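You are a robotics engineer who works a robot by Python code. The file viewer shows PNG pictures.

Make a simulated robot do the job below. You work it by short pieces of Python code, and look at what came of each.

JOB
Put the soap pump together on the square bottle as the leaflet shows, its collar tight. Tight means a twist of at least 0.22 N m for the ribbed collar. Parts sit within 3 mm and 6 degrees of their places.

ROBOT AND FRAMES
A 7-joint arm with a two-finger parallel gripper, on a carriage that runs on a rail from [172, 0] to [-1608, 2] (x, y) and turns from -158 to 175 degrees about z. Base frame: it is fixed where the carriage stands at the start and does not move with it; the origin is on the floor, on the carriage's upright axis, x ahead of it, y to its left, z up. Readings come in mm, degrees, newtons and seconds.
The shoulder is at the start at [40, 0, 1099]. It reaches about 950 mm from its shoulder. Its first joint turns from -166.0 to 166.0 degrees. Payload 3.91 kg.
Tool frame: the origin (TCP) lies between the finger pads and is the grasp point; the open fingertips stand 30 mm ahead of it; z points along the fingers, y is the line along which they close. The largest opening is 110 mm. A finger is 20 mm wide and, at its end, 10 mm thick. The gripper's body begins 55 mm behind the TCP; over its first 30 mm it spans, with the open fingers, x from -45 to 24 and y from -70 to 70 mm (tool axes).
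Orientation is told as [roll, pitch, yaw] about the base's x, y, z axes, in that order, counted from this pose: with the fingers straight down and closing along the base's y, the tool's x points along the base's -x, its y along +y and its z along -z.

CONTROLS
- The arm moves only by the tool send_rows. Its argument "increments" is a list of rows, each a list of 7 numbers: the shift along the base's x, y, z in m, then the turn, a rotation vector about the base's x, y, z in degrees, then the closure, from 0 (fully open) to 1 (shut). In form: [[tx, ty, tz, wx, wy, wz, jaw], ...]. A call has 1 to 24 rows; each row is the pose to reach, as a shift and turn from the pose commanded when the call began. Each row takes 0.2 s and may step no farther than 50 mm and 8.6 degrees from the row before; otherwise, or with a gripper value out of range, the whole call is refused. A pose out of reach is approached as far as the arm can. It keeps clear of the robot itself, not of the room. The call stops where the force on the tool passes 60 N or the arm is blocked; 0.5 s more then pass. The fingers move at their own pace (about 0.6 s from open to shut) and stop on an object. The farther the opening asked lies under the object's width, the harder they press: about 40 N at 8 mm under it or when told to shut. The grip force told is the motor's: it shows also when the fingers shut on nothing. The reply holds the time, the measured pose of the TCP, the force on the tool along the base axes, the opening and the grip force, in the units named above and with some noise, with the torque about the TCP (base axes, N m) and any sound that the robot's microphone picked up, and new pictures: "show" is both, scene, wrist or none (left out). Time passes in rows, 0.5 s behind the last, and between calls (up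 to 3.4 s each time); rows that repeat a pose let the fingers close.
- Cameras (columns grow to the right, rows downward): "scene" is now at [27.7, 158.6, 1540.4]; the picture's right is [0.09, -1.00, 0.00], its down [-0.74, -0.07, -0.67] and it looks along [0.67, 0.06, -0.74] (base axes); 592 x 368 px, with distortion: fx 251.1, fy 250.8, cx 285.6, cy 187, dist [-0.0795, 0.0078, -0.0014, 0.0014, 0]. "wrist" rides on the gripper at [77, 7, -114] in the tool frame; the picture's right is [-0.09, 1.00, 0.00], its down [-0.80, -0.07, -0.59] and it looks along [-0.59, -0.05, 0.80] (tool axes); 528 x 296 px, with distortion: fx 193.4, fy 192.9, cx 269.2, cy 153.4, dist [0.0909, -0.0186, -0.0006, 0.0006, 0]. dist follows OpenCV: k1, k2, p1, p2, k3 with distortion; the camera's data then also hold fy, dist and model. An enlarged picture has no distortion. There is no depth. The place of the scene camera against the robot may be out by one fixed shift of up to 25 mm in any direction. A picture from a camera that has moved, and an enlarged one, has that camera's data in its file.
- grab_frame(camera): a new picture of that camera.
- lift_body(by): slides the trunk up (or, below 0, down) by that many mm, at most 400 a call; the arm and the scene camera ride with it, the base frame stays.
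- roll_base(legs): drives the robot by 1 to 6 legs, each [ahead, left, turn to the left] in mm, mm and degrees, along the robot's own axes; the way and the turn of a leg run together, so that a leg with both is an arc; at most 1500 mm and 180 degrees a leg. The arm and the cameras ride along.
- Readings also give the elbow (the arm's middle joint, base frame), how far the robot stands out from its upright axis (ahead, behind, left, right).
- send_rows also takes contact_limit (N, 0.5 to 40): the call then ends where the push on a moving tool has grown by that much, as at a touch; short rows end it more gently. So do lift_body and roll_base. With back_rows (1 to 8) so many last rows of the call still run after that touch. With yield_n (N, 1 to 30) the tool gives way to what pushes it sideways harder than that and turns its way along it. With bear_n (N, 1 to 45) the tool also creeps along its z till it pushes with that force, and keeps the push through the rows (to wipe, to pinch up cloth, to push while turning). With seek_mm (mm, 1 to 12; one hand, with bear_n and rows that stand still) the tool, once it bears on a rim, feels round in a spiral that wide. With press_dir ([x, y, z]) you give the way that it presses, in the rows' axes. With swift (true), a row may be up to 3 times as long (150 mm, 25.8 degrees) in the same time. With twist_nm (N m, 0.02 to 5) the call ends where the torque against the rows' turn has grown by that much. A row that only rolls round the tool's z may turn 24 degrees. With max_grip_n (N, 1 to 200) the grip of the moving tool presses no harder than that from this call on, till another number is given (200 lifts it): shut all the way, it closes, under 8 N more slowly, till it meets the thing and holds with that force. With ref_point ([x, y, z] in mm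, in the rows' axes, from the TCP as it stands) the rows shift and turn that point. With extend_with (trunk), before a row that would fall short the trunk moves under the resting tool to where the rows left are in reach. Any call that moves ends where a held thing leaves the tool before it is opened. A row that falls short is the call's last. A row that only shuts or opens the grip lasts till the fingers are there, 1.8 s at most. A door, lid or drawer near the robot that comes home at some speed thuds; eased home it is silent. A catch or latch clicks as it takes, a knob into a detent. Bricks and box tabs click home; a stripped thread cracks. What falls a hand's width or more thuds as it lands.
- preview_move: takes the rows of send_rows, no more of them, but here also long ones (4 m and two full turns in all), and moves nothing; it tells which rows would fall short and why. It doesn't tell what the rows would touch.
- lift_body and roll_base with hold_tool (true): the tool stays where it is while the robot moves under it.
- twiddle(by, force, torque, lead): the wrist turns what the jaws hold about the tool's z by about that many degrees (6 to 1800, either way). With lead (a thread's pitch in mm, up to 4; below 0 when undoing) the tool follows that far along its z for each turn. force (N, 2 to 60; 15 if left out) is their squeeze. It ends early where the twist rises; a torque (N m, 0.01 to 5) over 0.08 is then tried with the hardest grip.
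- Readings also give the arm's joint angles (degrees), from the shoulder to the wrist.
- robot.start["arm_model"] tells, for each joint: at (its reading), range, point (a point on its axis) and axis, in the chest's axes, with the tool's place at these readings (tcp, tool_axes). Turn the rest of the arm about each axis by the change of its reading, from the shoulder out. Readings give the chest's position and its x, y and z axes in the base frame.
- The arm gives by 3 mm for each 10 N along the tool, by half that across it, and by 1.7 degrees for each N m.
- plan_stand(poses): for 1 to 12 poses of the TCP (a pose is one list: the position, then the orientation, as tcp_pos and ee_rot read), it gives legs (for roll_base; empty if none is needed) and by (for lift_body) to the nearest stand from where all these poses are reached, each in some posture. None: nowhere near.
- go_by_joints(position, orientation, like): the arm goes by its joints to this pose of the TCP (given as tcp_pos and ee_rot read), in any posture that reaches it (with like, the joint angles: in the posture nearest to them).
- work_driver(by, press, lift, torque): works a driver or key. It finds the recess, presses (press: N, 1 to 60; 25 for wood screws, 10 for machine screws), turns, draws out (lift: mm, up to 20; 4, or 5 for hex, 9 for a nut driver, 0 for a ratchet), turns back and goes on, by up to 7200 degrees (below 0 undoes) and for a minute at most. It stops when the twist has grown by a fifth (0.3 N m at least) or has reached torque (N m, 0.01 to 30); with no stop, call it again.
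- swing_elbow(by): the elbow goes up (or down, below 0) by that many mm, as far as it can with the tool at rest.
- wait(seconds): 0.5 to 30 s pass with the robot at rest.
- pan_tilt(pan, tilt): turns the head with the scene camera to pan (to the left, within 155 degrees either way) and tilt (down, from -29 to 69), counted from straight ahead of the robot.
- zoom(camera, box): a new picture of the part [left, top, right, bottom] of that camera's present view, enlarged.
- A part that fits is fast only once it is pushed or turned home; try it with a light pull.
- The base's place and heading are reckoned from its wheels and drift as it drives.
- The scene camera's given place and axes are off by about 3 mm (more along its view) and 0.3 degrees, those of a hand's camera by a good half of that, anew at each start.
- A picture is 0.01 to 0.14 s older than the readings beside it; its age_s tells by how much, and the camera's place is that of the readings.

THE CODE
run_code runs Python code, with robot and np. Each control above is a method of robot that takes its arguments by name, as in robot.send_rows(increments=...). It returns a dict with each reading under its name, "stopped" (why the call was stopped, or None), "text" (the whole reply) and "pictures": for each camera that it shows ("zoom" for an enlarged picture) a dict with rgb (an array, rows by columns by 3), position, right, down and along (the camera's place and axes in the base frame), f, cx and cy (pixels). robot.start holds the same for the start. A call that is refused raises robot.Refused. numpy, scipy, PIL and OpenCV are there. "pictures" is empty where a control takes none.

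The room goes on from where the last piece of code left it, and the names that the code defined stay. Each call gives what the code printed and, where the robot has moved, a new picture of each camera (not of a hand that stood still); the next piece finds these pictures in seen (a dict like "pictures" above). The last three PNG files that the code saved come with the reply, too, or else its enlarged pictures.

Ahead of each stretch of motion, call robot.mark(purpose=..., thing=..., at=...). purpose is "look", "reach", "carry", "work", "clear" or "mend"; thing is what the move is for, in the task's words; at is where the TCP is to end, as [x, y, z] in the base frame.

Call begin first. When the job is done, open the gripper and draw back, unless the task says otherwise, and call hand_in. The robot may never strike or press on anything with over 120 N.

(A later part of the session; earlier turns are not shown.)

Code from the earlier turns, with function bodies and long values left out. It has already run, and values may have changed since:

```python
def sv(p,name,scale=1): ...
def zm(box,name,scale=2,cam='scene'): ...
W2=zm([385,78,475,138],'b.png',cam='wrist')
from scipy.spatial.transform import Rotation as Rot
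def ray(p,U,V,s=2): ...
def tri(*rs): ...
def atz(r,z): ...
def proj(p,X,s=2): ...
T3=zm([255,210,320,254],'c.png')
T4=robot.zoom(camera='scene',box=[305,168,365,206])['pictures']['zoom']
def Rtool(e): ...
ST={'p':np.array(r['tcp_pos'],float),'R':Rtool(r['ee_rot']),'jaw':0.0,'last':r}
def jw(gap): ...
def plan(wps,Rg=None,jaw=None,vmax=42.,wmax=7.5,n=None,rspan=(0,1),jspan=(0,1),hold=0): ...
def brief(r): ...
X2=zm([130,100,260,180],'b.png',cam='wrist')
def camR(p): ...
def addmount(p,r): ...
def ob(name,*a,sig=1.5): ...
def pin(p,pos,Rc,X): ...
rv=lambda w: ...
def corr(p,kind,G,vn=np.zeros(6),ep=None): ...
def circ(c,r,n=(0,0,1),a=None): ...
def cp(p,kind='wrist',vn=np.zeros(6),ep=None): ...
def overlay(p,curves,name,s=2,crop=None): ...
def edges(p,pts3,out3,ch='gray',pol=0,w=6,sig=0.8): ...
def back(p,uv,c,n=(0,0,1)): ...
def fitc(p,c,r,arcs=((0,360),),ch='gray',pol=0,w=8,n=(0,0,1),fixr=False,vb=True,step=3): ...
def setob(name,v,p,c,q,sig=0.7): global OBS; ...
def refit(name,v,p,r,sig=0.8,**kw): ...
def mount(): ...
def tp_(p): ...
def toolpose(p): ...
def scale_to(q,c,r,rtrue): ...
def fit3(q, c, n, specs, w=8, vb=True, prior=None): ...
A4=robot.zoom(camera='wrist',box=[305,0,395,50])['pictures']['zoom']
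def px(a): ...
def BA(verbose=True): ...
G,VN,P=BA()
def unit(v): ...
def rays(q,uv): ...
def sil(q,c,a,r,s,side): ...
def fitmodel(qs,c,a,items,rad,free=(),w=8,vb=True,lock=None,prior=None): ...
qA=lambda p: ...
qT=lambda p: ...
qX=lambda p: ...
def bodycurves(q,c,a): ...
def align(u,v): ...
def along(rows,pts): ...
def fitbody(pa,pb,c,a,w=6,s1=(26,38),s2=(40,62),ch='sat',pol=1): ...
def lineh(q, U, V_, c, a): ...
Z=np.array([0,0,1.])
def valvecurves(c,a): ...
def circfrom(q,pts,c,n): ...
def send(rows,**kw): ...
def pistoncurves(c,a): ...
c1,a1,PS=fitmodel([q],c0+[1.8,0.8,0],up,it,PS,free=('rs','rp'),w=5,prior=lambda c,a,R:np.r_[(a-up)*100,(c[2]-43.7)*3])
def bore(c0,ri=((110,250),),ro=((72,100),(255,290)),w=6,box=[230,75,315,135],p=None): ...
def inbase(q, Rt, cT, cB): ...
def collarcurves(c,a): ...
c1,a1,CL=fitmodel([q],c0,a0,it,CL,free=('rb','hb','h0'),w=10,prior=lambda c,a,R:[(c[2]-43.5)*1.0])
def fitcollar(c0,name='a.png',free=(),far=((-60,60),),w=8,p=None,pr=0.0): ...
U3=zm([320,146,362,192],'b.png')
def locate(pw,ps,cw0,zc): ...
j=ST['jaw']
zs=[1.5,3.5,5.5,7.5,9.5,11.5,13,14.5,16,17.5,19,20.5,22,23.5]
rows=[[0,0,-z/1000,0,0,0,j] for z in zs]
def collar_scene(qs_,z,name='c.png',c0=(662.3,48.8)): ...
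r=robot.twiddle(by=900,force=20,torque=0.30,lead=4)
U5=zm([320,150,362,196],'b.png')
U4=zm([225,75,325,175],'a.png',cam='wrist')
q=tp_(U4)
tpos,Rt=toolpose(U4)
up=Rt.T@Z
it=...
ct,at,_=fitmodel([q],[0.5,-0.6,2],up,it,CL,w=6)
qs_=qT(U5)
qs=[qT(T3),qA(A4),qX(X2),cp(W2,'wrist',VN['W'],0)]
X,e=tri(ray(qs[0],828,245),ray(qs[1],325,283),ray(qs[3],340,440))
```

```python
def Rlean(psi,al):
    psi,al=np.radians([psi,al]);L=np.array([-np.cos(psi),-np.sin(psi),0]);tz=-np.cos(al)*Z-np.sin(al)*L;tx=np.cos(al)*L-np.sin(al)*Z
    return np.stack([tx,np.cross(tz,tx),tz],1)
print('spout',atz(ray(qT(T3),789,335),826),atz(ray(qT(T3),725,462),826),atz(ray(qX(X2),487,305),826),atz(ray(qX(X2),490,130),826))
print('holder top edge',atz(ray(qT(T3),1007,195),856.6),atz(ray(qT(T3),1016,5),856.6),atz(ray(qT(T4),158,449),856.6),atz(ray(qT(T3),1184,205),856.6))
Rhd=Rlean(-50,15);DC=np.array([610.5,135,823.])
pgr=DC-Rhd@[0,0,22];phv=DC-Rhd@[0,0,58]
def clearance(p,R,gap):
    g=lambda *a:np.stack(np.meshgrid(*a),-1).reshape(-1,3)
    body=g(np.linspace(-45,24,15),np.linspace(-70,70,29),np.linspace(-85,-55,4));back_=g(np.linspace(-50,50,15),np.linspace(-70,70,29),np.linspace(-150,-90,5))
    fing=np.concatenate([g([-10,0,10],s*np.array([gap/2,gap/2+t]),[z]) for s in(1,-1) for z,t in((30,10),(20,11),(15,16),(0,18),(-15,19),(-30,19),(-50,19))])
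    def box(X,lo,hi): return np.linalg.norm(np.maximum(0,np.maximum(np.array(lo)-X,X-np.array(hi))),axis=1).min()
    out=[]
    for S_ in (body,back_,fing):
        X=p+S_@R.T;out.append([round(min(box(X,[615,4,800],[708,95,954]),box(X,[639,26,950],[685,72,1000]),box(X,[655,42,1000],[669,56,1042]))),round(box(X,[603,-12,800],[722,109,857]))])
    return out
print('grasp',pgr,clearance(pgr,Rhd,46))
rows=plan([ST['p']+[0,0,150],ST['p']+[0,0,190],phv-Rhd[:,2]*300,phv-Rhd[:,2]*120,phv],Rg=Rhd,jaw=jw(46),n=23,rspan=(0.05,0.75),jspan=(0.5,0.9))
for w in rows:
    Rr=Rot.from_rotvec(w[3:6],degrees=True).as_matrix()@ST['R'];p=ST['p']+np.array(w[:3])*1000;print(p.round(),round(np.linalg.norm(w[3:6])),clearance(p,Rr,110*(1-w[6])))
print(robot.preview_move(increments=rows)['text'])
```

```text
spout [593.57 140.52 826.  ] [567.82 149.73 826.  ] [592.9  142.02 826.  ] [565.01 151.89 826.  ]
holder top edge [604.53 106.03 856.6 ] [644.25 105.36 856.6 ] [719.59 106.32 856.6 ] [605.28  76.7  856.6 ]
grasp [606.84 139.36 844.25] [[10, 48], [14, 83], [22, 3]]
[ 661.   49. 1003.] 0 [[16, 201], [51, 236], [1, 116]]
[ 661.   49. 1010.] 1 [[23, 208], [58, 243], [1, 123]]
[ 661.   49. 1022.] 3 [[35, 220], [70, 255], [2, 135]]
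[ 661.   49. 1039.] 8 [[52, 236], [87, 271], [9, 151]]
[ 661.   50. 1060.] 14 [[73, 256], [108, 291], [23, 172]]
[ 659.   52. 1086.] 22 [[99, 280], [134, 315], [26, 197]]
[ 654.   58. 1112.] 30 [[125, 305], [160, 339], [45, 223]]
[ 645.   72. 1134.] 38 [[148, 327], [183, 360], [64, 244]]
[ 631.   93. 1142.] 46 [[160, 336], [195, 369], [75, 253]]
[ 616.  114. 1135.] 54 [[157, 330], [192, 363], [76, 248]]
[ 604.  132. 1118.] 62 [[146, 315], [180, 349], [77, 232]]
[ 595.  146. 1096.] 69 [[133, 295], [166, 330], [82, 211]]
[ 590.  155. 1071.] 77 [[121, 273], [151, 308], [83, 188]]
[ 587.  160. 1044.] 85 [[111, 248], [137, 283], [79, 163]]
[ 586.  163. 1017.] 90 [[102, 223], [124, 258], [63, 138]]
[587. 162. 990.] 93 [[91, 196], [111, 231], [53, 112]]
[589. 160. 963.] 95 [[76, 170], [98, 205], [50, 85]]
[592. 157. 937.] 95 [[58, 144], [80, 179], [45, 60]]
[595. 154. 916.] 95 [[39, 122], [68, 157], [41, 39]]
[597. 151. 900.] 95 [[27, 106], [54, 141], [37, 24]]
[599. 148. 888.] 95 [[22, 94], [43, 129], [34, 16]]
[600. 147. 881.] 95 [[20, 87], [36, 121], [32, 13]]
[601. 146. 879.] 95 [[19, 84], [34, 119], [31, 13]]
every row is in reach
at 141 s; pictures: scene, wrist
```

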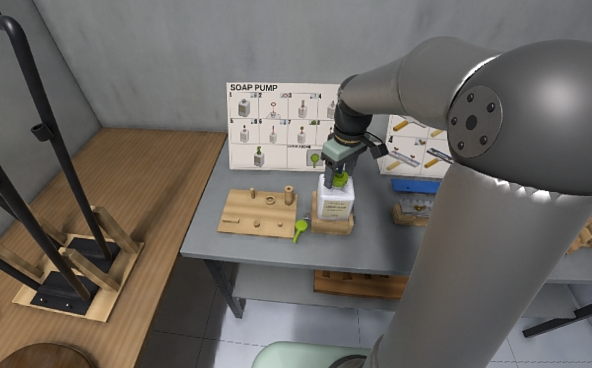

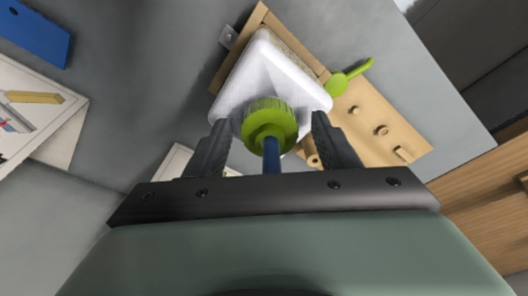

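```python
Rhd=Rlean(-57,15);pgr=DC-Rhd@[0,0,22];phv=DC-Rhd@[0,0,58]
print('grasp',pgr,clearance(pgr,Rhd,46))
rows=plan([ST['p']+[0,0,125],ST['p']+[0,0,150],phv-Rhd[:,2]*270,phv-Rhd[:,2]*110,phv],Rg=Rhd,jaw=jw(46),n=23,rspan=(0.05,0.8),jspan=(0.5,0.9))
for w in rows[3:14]:
    Rr=Rot.from_rotvec(w[3:6],degrees=True).as_matrix()@ST['R'];p=ST['p']+np.array(w[:3])*1000;print(p.round(),round(np.linalg.norm(w[3:6])),clearance(p,Rr,110*(1-w[6])))
robot.mark(purpose='reach',thing='pump head',at=pgr.tolist())
r=send(rows)
G1=zm([215,55,330,150],'a.png',cam='wrist');G2=zm([320,150,362,196],'b.png');G3=zm([280,205,330,250],'c.png')
```

```text
grasp [607.4  139.78 844.25] [[13, 49], [17, 84], [25, 7]]
[ 661.   49. 1035.] 7 [[48, 232], [83, 267], [6, 147]]
[ 660.   50. 1054.] 14 [[66, 249], [101, 284], [23, 165]]
[ 658.   53. 1076.] 21 [[89, 271], [124, 305], [21, 187]]
[ 653.   62. 1098.] 29 [[111, 292], [146, 325], [31, 209]]
[ 643.   78. 1112.] 37 [[127, 306], [162, 339], [43, 223]]
[ 630.   99. 1114.] 45 [[132, 308], [167, 341], [47, 225]]
[ 619.  118. 1106.] 53 [[127, 301], [162, 335], [50, 220]]
[ 609.  135. 1091.] 61 [[118, 287], [152, 322], [59, 205]]
[ 601.  147. 1071.] 68 [[108, 270], [141, 305], [68, 186]]
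[ 596.  156. 1049.] 76 [[101, 251], [130, 286], [69, 166]]
[ 593.  161. 1026.] 84 [[96, 230], [120, 265], [63, 145]]
{'stopped': None, 'time_s': 146.1, 'tcp_pos': [601.8, 148.3, 881.0], 'ee_rot': [0.7, -15.5, -57.4], 'force': [0.4, -1.0, 0.1], 'ft_torque': [0.01, 0.01, 0.04], 'finger_gap': 45.4, 'grip_force': 0.1, 'joint angles': [-18.8, 20.3, 10.3, 123.0, -30.6, 39.3, 110.1], 'elbow': [361.6, 61.4, 1344.5]}
["joints allow a turn about the tool's z of: [150.0, -310.0]"]
cmd [602.32 147.59 879.02]
at 146 s; pictures: scene, wrist, a.png, b.png, c.png
```

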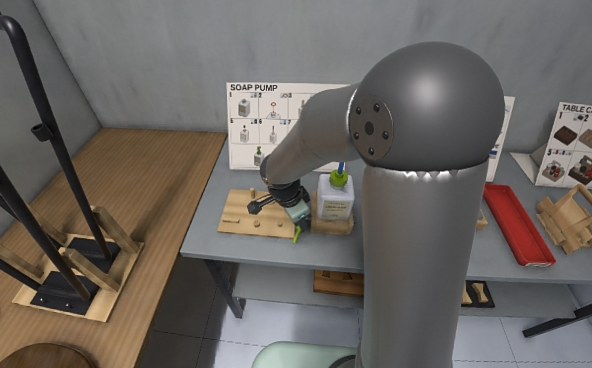

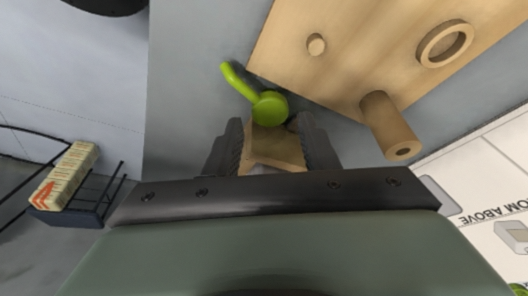

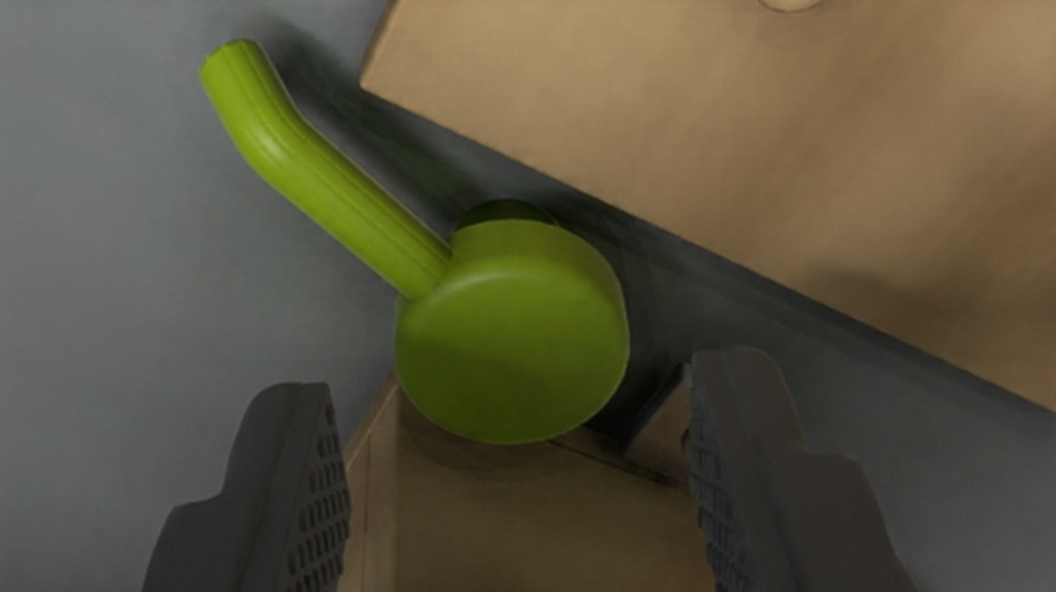

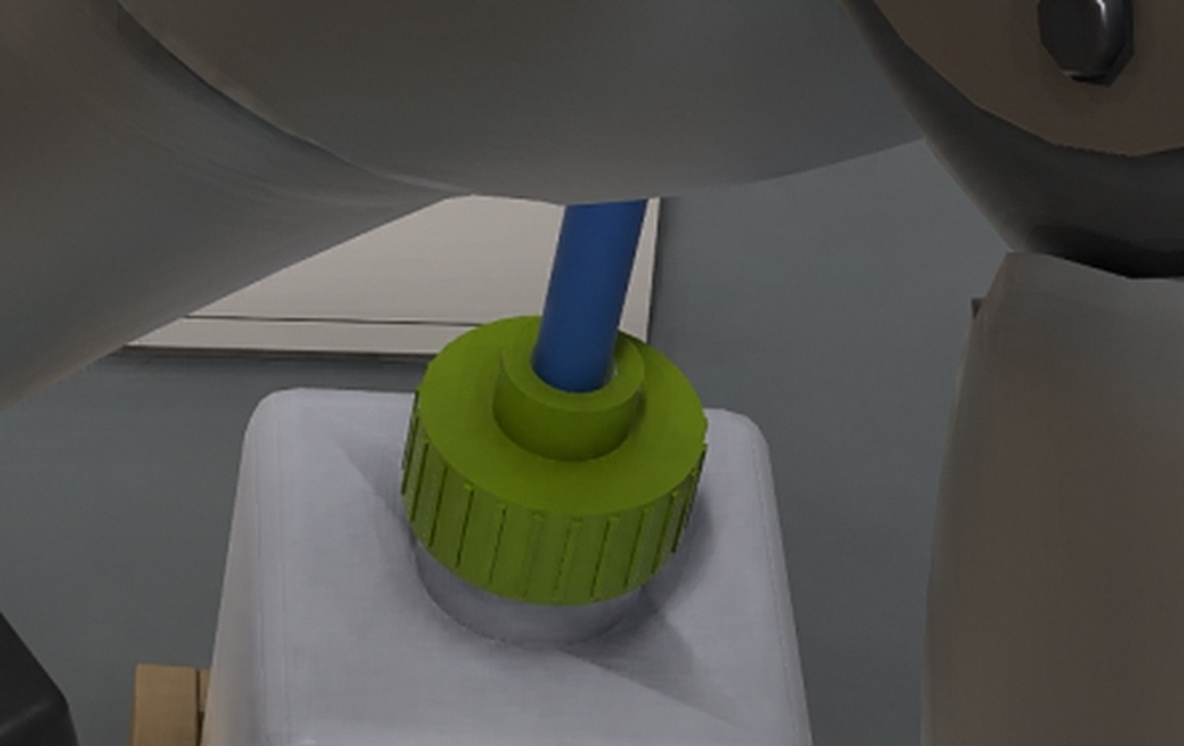

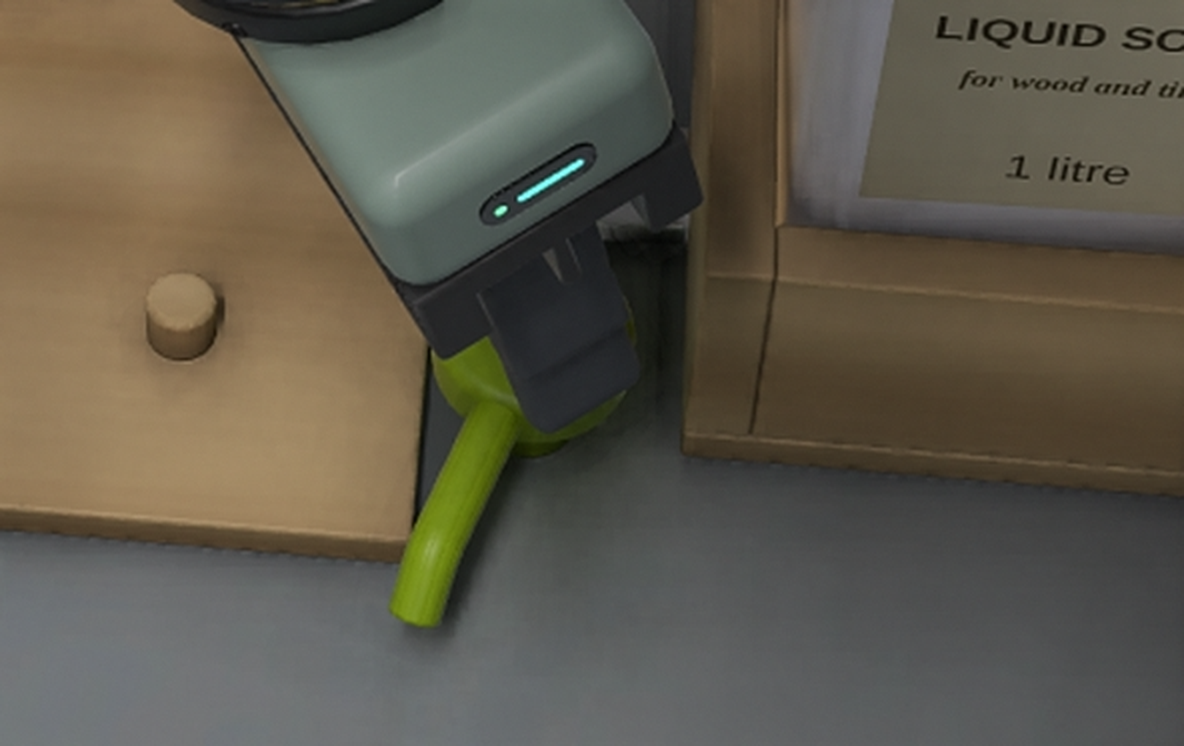

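```python
qs_=qT(G2)
it=[('circ',0,'rb','h0',((115,245),),'gb',-1),('circ',0,'rb','hb',((-85,-30),(25,85)),'gb',-1),('circ',0,'rh',0,((130,230),),'gb',1)]
for x0 in (661,662,663):
    cK,aK,_=fitmodel([qs_],[x0,49.2,998.5],Z,it,CL,w=5,prior=lambda c,a,R:np.r_[(c[0]-x0)*10])
c,rr=circfrom(qs_,[[420,565],[445,610],[490,635],[545,643],[600,632],[638,600]],np.array([662,49,953.]),Z);print('neck base now',c,rr)
c,rr=circfrom(qT(U3),[[418,622],[440,670],[490,703],[545,713],[600,700],[640,660]],np.array([662,49,953.]),Z);print('neck base before',c,rr)
G4=robot.zoom(camera='wrist',box=[235,78,305,132])['pictures']['zoom']
tpos,Rt=toolpose(G4);q=tp_(G4);up=Rt.T@Z
HD={'r':17.8,'h1':26.5,'h2':18.,'rs':9.}
qg=cp(G4,'wrist');qs=[qg,qT(T3),qA(A4),qX(X2)]
print(circ([0,0,0],1,Z,[0,90]))
# azimuth of each camera as seen from the head
for qq in qs: d=qq['position']-DC;print(round(np.degrees(np.arctan2(d[1],d[0]))),end=' ')
print(circ([0,0,0],1,up,[0,90]))
it=[('circ',0,'r','h1',((-75,75),),'gb',-1),('circ',0,'r','h2',((110,185),),'green',-1),('circ',0,'rs',0,((125,235),),'gb',-1),('cyl',0,'r',19,25,(1,-1),'gb',-1)]
c0=Rt.T@(np.array([610.5,135,800.])-tpos);print(c0)
cH,aH,HD=fitmodel([q],c0,up,it,HD,free=('r','h1','h2','rs'),w=10,prior=lambda c,a,R:np.r_[(a-up)*200,(c-c0)@up*2,(R['h1']-26.3)*.3])
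def headcurves(c,a): return [circ(c+HD['h1']*a,HD['r'],a),circ(c+HD['h2']*a,HD['r'],a),circ(c,HD['rs'],a)]
overlay(q,headcurves(cH,aH),'a.png');print(tpos+Rt@cH)
overlay(qs[1],headcurves(tpos+Rt@cH,Z),'b.png');overlay(qs[2],headcurves(tpos+Rt@cH,Z),'c.png')
```

```text
c [661.    48.99 999.69] a [0.0192, -0.0004, 0.9998] {} res [0.2, 0.15, 0.09, 0.03]
  c [662.    48.8  998.71] a [0.0192, 0.0007, 0.9998] {} res [0.26, 0.16, 0.13, 0.04]
  c [663.    48.6  997.75] a [0.0193, 0.002, 0.9998] {} res [0.32, 0.16, 0.19, 0.04]
neck base now [662.45  48.41 953.  ] 18.47161683638379
neck base before [661.51  48.42 953.  ] 18.24397732123433
[[1. 0. 0.]
 [0. 1. 0.]]
120 179 -109 140 [[-0.96  0.    0.27]
 [ 0.    1.    0.01]]
[ 6.55 -2.11 84.04]
  c [ 5.6  -0.64 84.32] a [-0.2662, 0.0096, -0.9639] {'r': np.float64(17.91), 'h1': np.float64(27.0), 'h2': np.float64(17.95), 'rs': np.float64(9.35)} res [0.08, 0.02, 0.05, 0.06, 0.04]
[612.28 134.96 800.  ]
at 146 s; pictures: a.png, b.png, c.png
```

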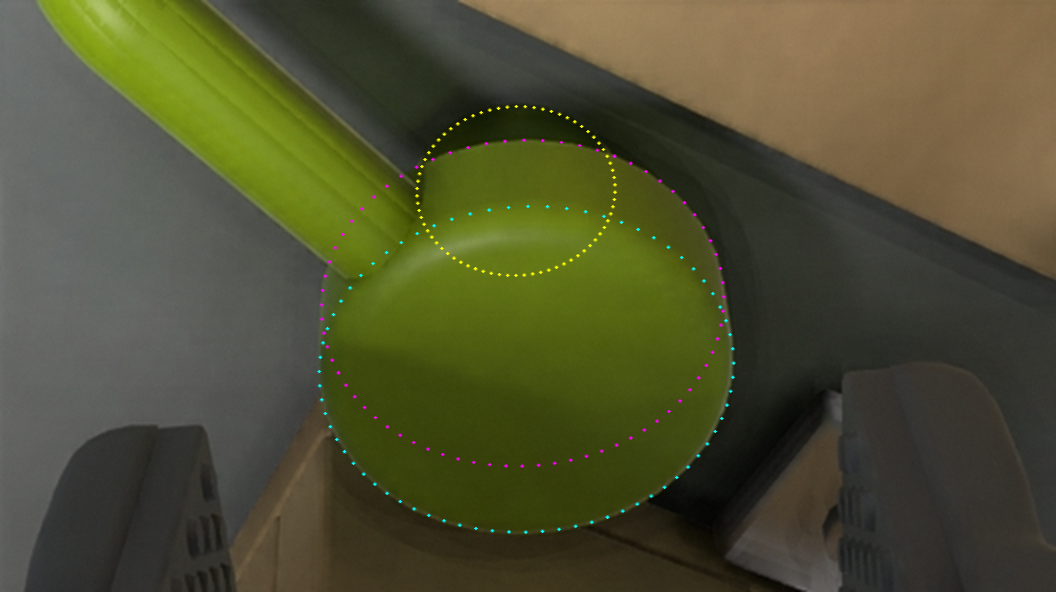

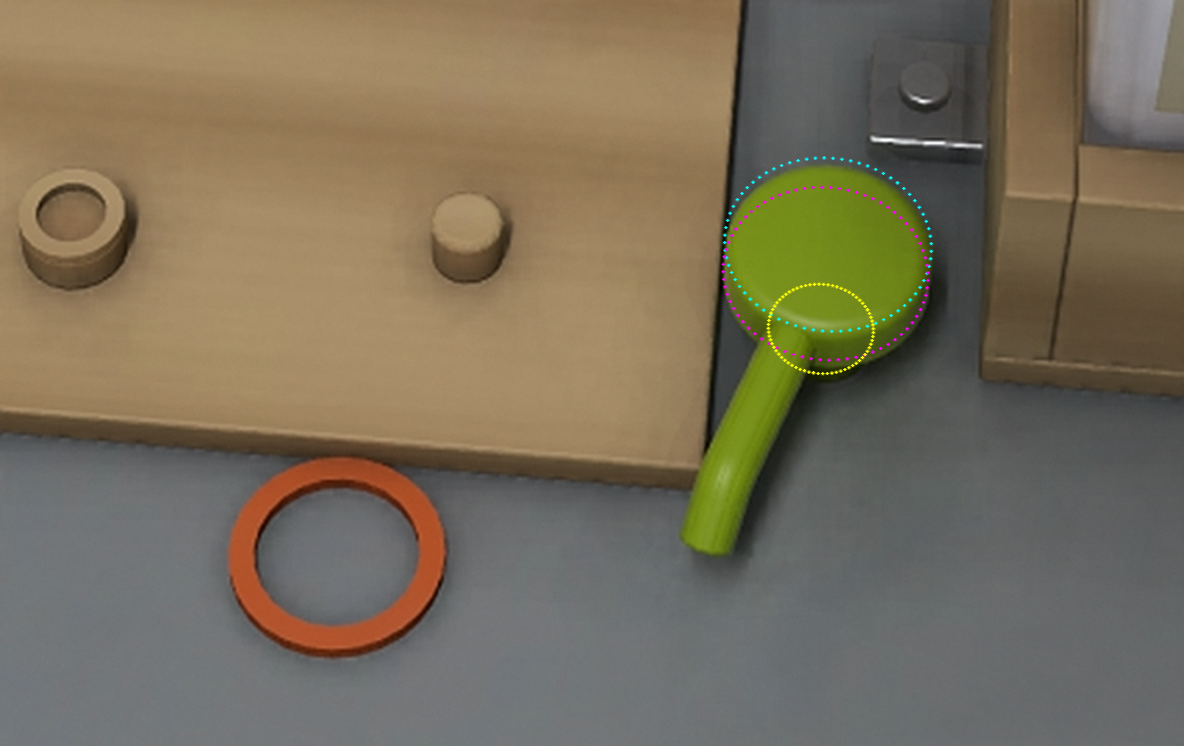

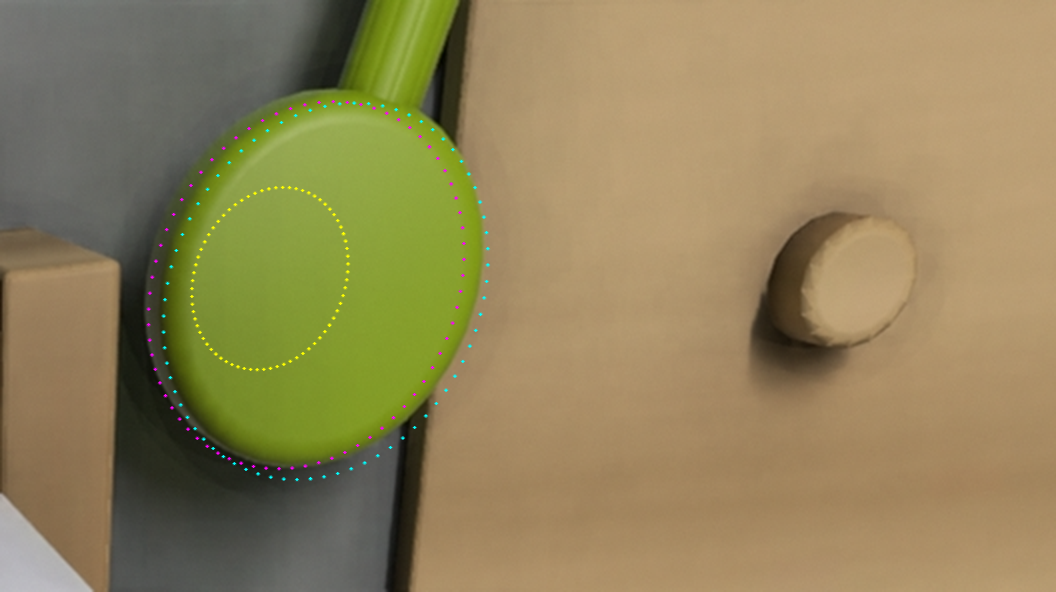

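```python
dp=Rt@np.array([-0.2,-0.2,38.0])
r=send(plan([ST['p']+dp],vmax=12))
HD.update(r=17.85)
def fithead(p,c0,a0,name='a.png',far=((-60,60),),sides=True,w=8,ap=50):
    q=tp_(p)
    it=[('circ',0,'r','h1',far,'gb',-1),('circ',0,'r','h2',((125,185),),'green',-1),('circ',0,'rs',0,((135,225),),'gb',-1)]+([('cyl',0,'r',19,25,(1,-1),'gb',-1)] if sides else [])
    c,a,_=fitmodel([q],c0,a0,it,HD,w=w,prior=lambda c,a,R:(a-a0)*ap);overlay(q,headcurves(c,a),name);return c,a
G5=zm([225,85,320,155],'b.png',cam='wrist');tpos,Rt=toolpose(G5);up=Rt.T@Z
cH2,aH2=fithead(G5,np.array([6,0,45.]),up);print('disc centre',cH2+23*aH2)
```

```text
{'stopped': None, 'time_s': 147.6, 'tcp_pos': [606.7, 140.5, 842.8], 'ee_rot': [0.6, -15.4, -57.4], 'force': [-0.7, -0.9, -0.9], 'ft_torque': [-0.02, 0.0, 0.01], 'finger_gap': 45.4, 'grip_force': 0.0, 'joint angles': [-19.8, 25.0, 7.5, 123.9, -34.3, 33.9, 113.2], 'elbow': [387.1, 70.8, 1329.2]}
["joints allow a turn about the tool's z of: [150.0, -310.0]"]
cmd [608.03 139.   842.45]
  c [ 5.55 -0.16 44.28] a [-0.2607, 0.0076, -0.9654] {} res [0.09, 0.06, 0.03, 0.05, 0.13]
disc centre [-0.45  0.01 22.07]
at 148 s; pictures: scene, wrist, b.png, a.png
```

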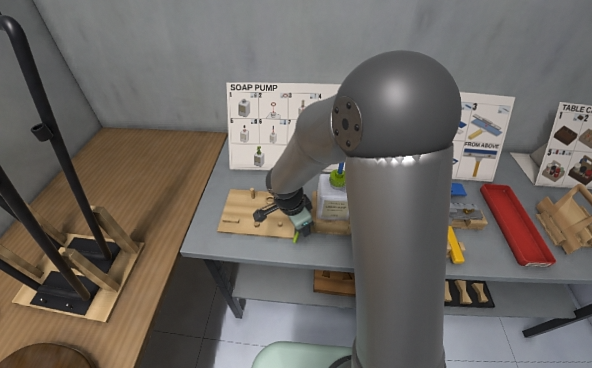

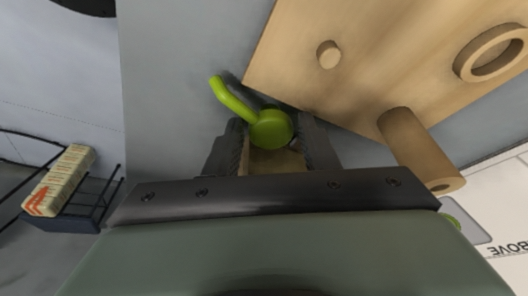

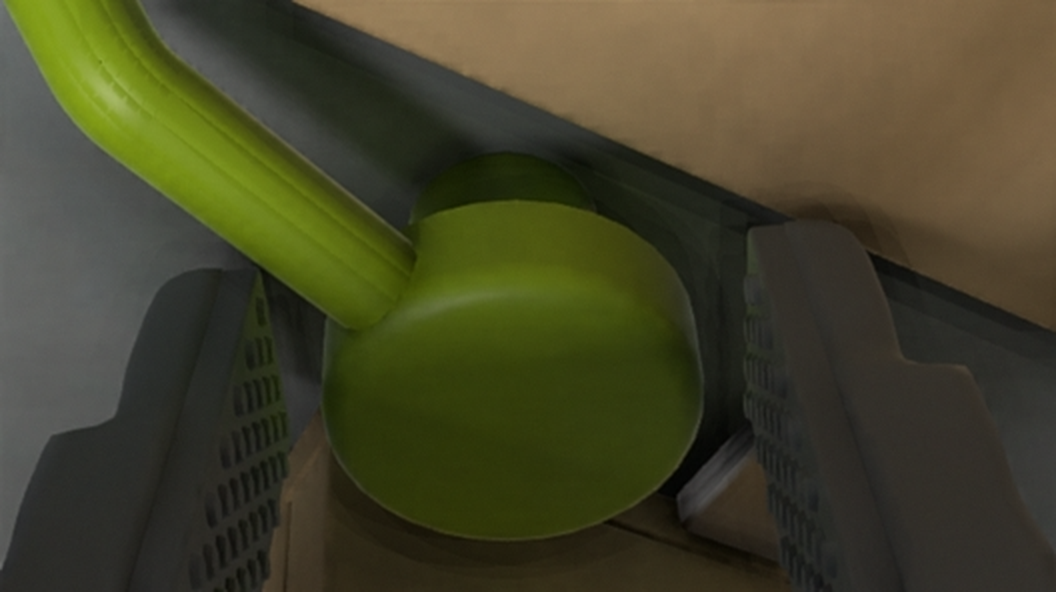

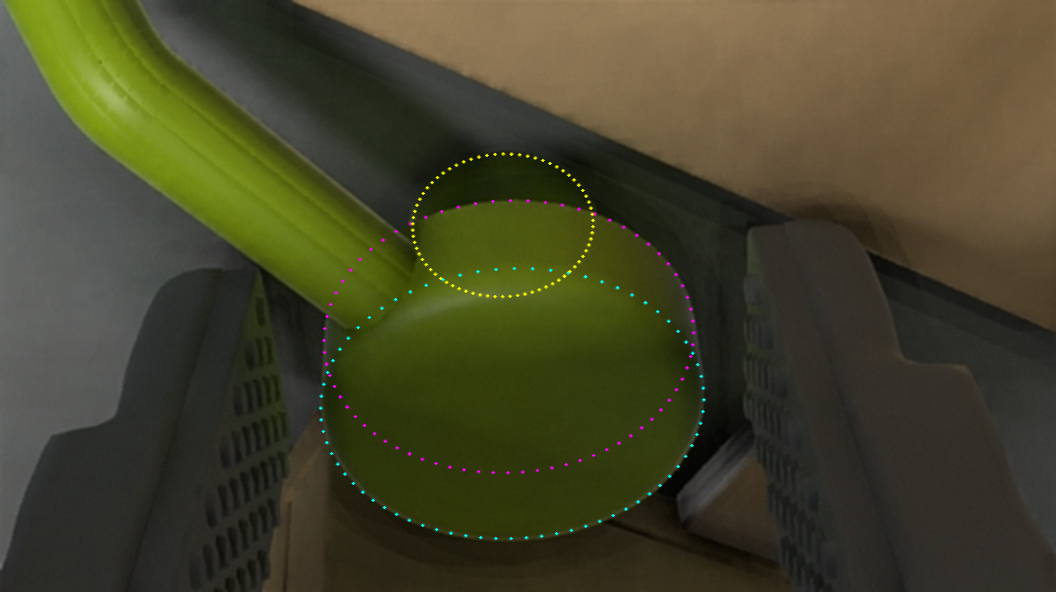

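```python
r=send([[0,0,0,0,0,0,jw(24)]],max_grip_n=40)
G6=zm([205,65,320,155],'b.png',cam='wrist');G7=robot.zoom(camera='wrist',box=[225,85,320,155])['pictures']['zoom']
cH3,aH3=fithead(G7,cH2,up,sides=False,far=((-50,50),));print('disc centre',cH3+23*aH3)
q=tp_(G6)
```

```text
{'stopped': None, 'time_s': 148.1, 'tcp_pos': [607.4, 139.9, 844.5], 'ee_rot': [0.6, -15.4, -57.4], 'force': [0.5, 0.5, 0.3], 'ft_torque': [-0.01, 0.0, -0.01], 'finger_gap': 33.6, 'grip_force': 39.9, 'joint angles': [-19.7, 24.9, 7.5, 123.9, -34.3, 34.0, 113.1], 'elbow': [386.9, 72.6, 1327.8]}
['mean force: [0.11, 0.31, -0.08]', "joints allow a turn about the tool's z of: [150.0, -310.0]"]
cmd [608.03 139.   842.45]
  c [ 6.24 -0.14 44.  ] a [-0.2658, 0.0098, -0.964] {} res [0.05, 0.03, 0.04]
disc centre [ 0.13  0.09 21.83]
at 148 s; pictures: scene, wrist, b.png, a.png
```

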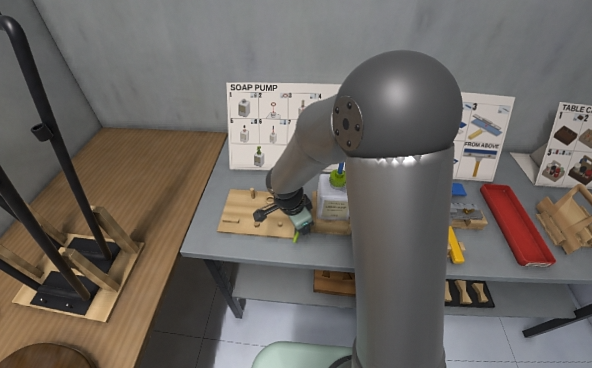

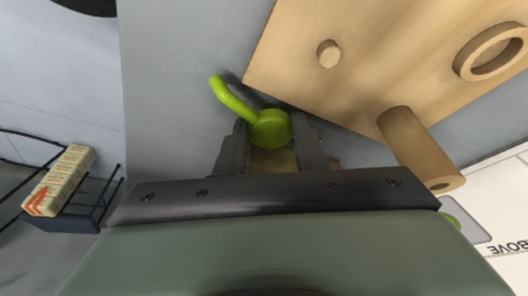

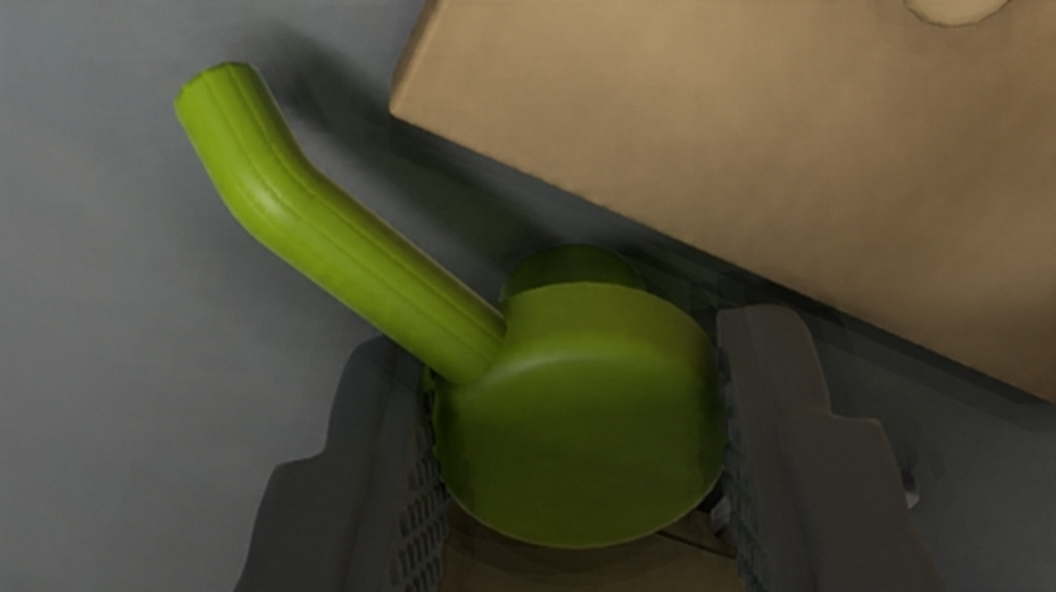

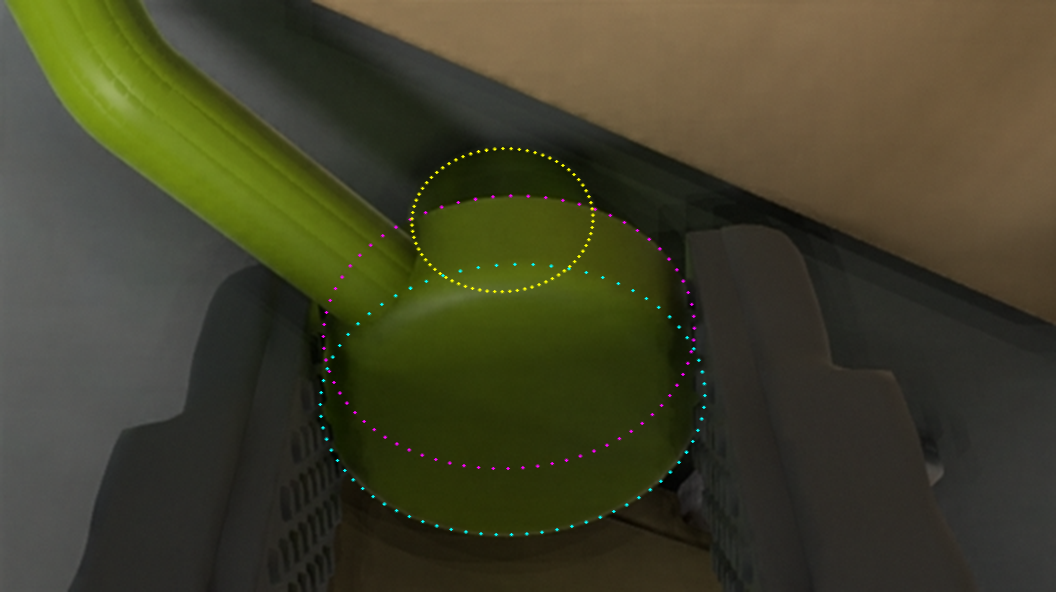

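```python
def az(a,b): d=np.array(b)-np.array(a);return round(float(np.degrees(np.arctan2(d[1],d[0]))),2)
print('bottle now (back edge)',az(atz(ray(qT(G2),735,410),951),atz(ray(qT(G2),300,388),951))-90,'before',az(atz(ray(qT(T4),880,144),951),atz(ray(qT(T4),365,110),951))-90,'label before',az(atz(ray(qT(T4),893,659),935),atz(ray(qT(T4),372,621),935))-90,'label now',az(atz(ray(qT(G3),1184,215),870),atz(ray(qT(G3),858,195),870))-90)
tpos,Rt=toolpose(G6);q=tp_(G6)
Hb=np.array([611,135,800.]);qw=inbase(q,Rt,cH3,Hb)
qq=[qw,qT(T3)]
SPt={'r':4.6}
d0=np.array([np.cos(np.radians(160)),np.sin(np.radians(160)),0])
cs,as_,SPt=fitmodel(qq,Hb+[0,0,23],d0,[('cyl',0,'r',24,42,(1,-1),'gb',-1),('cyl',1,'r',22,40,(1,-1),'gb',-1)],SPt,free=('r',),w=8,prior=lambda c,a,R:(c-Hb)[:2]*2)
print('spout az',az([0,0],as_))
overlay(qw,[sil(qw,cs,as_,SPt['r'],np.arange(18,46,1),s)[0] for s in (1,-1)],'a.png')
sp_t=Rt.T@as_;ax_t=Rt.T@Z;print(sp_t,ax_t,aH3)
```

```text
bottle now (back edge) 1.2099999999999937 before -0.06999999999999318 label before -0.09000000000000341 label now 1.0400000000000063
  c [610.99 134.98 822.91] a [-0.9472, 0.3195, -0.0275] {'r': np.float64(4.56)} res [0.15, 0.13, 0.17, 0.13]
Traceback (most recent call last):
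  File "code89", line 10, in <module>
    print('spout az',az([0,0],as_))
                     ~~^^^^^^^^^^^
  File "code89", line 2, in az
    def az(a,b): d=np.array(b)-np.array(a);return round(float(np.degrees(np.arctan2(d[1],d[0]))),2)
                   ~~~~~~~~~~~^~~~~~~~~~~~
ValueError: operands could not be broadcast together with shapes (3,) (2,)
at 148 s; pictures: none, as the robot has not moved
```

```python
sp_t=Rt.T@as_;ax_t=unit(Rt.T@Z+aH3)
Rg=rv([0,0,181.1-161.4])@Rt@align(ax_t,Rt.T@Z)
STEM=np.array([662.5,49.4,1041.])
pg=STEM+[0,0,11]-Rg@cH3;print(pg,Rg@ax_t)
rows=plan([ST['p']-Rt[:,2]*200,[590,150,1160],pg+[0,0,90],pg],Rg=Rg,vmax=36,rspan=(0.35,0.9))
for w in rows:
    Rr=Rot.from_rotvec(w[3:6],degrees=True).as_matrix()@ST['R'];p=ST['p']+np.array(w[:3])*1000;print((p+Rr@cH3).round(),round(np.linalg.norm(w[3:6])),clearance(p,Rr,34))
robot.mark(purpose='carry',thing='pump head onto the stem',at=(pg-[0,0,25]).tolist())
r=send(rows)
H6=zm([225,60,320,150],'a.png',cam='wrist');H7=zm([322,138,364,192],'b.png')
```

```text
[ 657.81   52.67 1096.07] [ 0. -0.  1.]
[610. 135. 802.] 0 [[13, 51], [17, 86], [24, 7]]
[608. 138. 815.] 0 [[16, 64], [21, 99], [28, 10]]
[605. 142. 836.] 0 [[21, 85], [36, 120], [33, 15]]
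[602. 147. 865.] 0 [[33, 115], [63, 150], [38, 33]]
[599. 150. 899.] 0 [[62, 149], [80, 184], [43, 64]]
[597. 152. 932.] 0 [[78, 182], [98, 217], [45, 97]]
[597. 151. 967.] 1 [[93, 215], [114, 250], [54, 130]]
[ 599.  147. 1000.] 4 [[106, 246], [134, 281], [74, 161]]
[ 604.  139. 1033.] 7 [[124, 275], [156, 310], [80, 191]]
[ 612.  126. 1063.] 10 [[142, 301], [176, 335], [79, 219]]
[ 624.  106. 1088.] 13 [[159, 323], [194, 354], [78, 244]]
[ 641.   80. 1100.] 16 [[162, 334], [197, 362], [77, 255]]
[ 656.   58. 1088.] 18 [[143, 321], [178, 349], [60, 243]]
[ 661.   51. 1069.] 19 [[123, 302], [158, 329], [40, 224]]
[ 662.   49. 1056.] 19 [[110, 290], [145, 317], [28, 211]]
[ 662.   49. 1052.] 19 [[106, 285], [141, 312], [24, 207]]
{'stopped': None, 'time_s': 151.7, 'tcp_pos': [657.7, 53.7, 1096.7], 'ee_rot': [1.1, -16.0, -38.3], 'force': [0.7, -0.3, 1.0], 'ft_torque': [0.01, 0.01, -0.03], 'finger_gap': 33.5, 'grip_force': 39.8, 'joint angles': [-7.3, 3.7, 4.7, 105.5, -13.6, 60.6, 56.0], 'elbow': [266.4, 12.7, 1378.4]}
["joints allow a turn about the tool's z of: [110.0, -230.0]"]
cmd [ 657.81   52.67 1096.07]
at 152 s; pictures: scene, wrist, a.png, b.png
```

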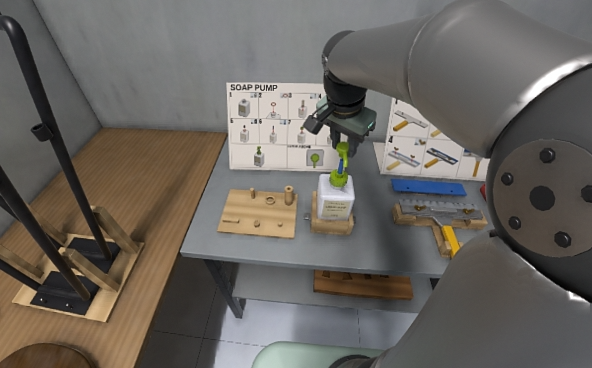

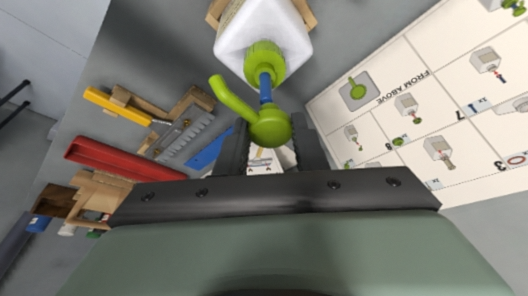

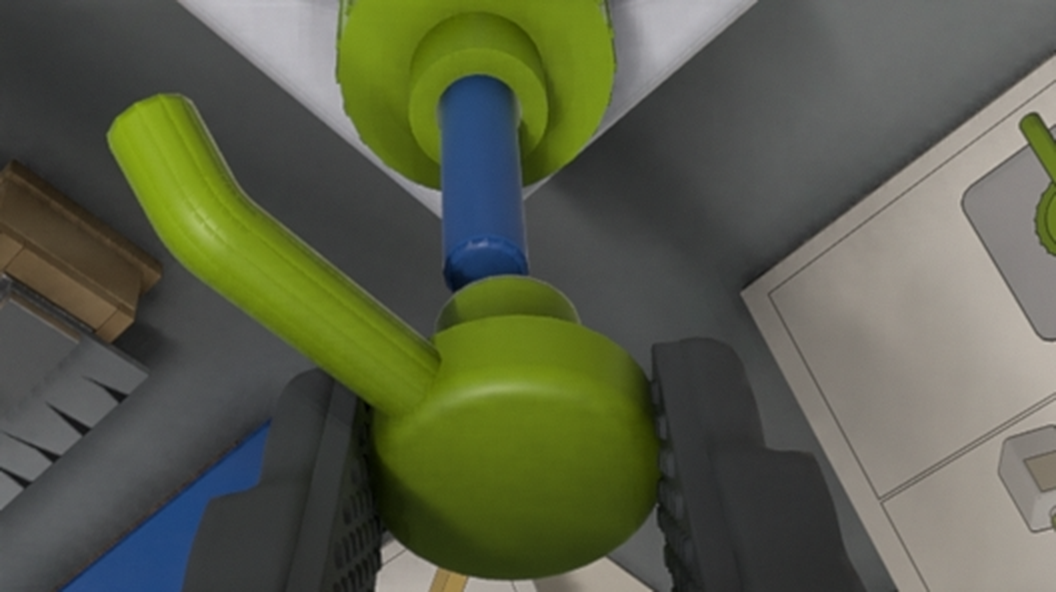

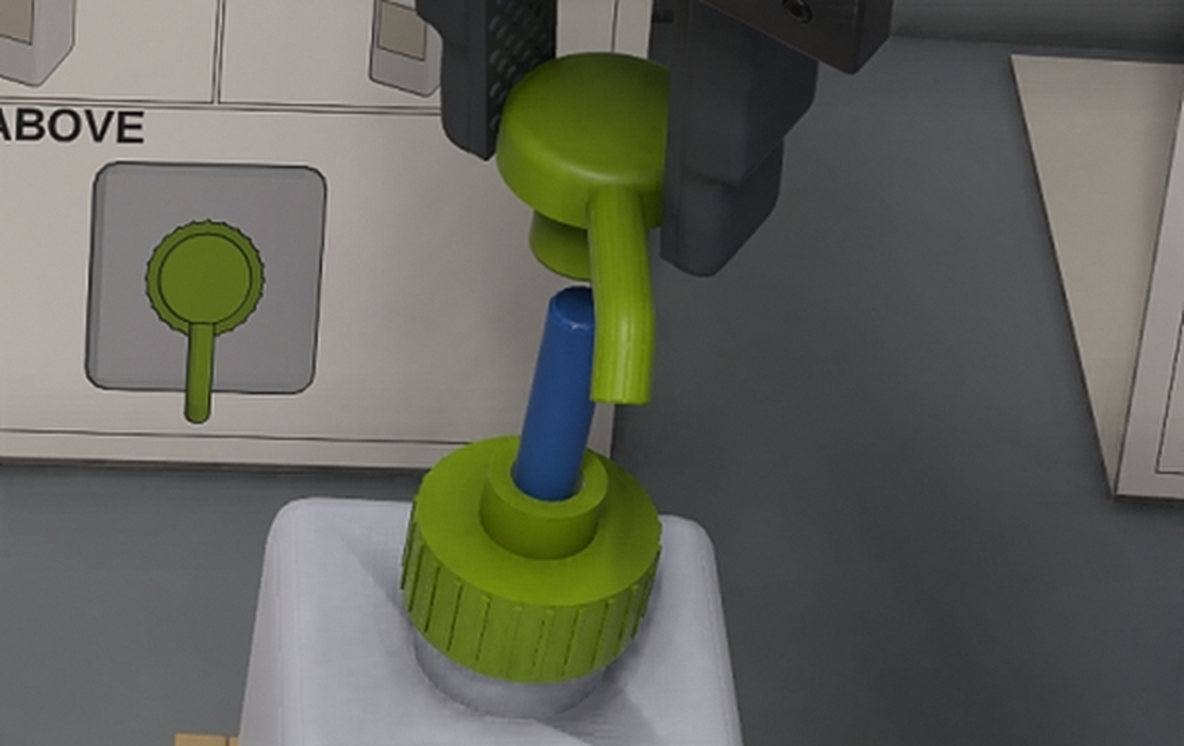

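```python
def relmeasure(stem0,w=6,showb=True,far=((-50,50),)):
    pw=robot.zoom(camera='wrist',box=[230,70,310,155])['pictures']['zoom'];ps=robot.zoom(camera='scene',box=[325,138,360,180])['pictures']['zoom']
    tpos,Rt=toolpose(pw);q=tp_(pw);up=Rt.T@Z;qs_=qT(ps)
    it=[('circ',0,'r','h1',far,'gb',-1),('circ',0,'r','h2',((130,185),),'green',-1),('circ',0,'rs',0,((125,235),),'gb',-1)]
    c,a,_=fitmodel([q],cH3,aH3,it,HD,w=4,prior=lambda c,a,R:np.r_[(a-aH3)*30,(c[2]-cH3[2])*.3])
    X0=ST['p']+Rt@c
    it=[('circ',0,'r','h1',((-25,85),),'gb',-1),('circ',0,'r','h2',((95,150),),'gb',-1),('circ',0,'rs',0,((85,160),),'gb',-1)]
    Xs,_,_=fitmodel([qs_],X0,Rt@a,it,HD,w=w+4,prior=lambda c,a_,R:np.r_[(a_-Rt@a)*200,(c[2]-X0[2])*3])
    qw=inbase(q,Rt,c,Xs)
    it=[('cyl',0,'rs',-30,-3,(1,-1),'blue',-1),('circ',0,'rs',-0.9,((140,220),),'gray',0),('cyl',1,'rs',-38,-3,(1,),'blue',-1),('cyl',1,'rs',-38,-25,(-1,),'blue',-1),('circ',1,'rs',-0.7,((-5,80),),'blue',-1)]
    return pw,ps,q,qw,qs_,Rt,c,a,Xs
pw,ps,q,qw,qs_,Rt,cH4,aH4,Xs=relmeasure(STEM)
print('socket',Xs,'axis',Rt@aH4,'tcp',Xs-Rt@cH4)
it=[('cyl',0,'rs',-30,-3,(1,-1),'blue',-1),('cyl',1,'rs',-38,-24,(1,-1),'blue',-1),('cyl',1,'rs',-22,-3,(-1,),'blue',-1),('circ',1,'rs',-0.7,((0,80),),'blue',-1)]
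cs_,as2,_=fitmodel([qw,qs_],STEM+[-1.5,0,0],Z,it,PS,w=8)
print('offset',cs_-Xs,'tilt',np.degrees(as2[:2]))
overlay(qw,headcurves(Xs,Rt@aH4)+[circ(cs_-0.7*as2,PS['rs'],as2),circ(cs_-42.5*as2,PS['rs'],as2)],'a.png');overlay(qs_,headcurves(Xs,Rt@aH4)+[circ(cs_-0.7*as2,PS['rs'],as2),circ(cs_-42.5*as2,PS['rs'],as2)],'b.png')
```

```text
c [ 6.18 -0.23 44.54] a [-0.2733, 0.011, -0.9619] {} res [0.06, 0.03, 0.02]
  c [ 664.92   50.53 1051.56] a [-0.0035, -0.0012, 1.0] {} res [0.18, 0.03, 0.03]
socket [ 664.92   50.53 1051.56] axis [-0. -0.  1.] tcp [ 659.71   54.12 1096.08]
  c [ 663.33   48.58 1040.99] a [0.0088, -0.0076, 0.9999] {} res [0.08, 0.08, 0.06, 0.03, 0.04, 0.46]
offset [ -1.59  -1.95 -10.57] tilt [ 0.51 -0.44]
at 152 s; pictures: a.png, b.png
```

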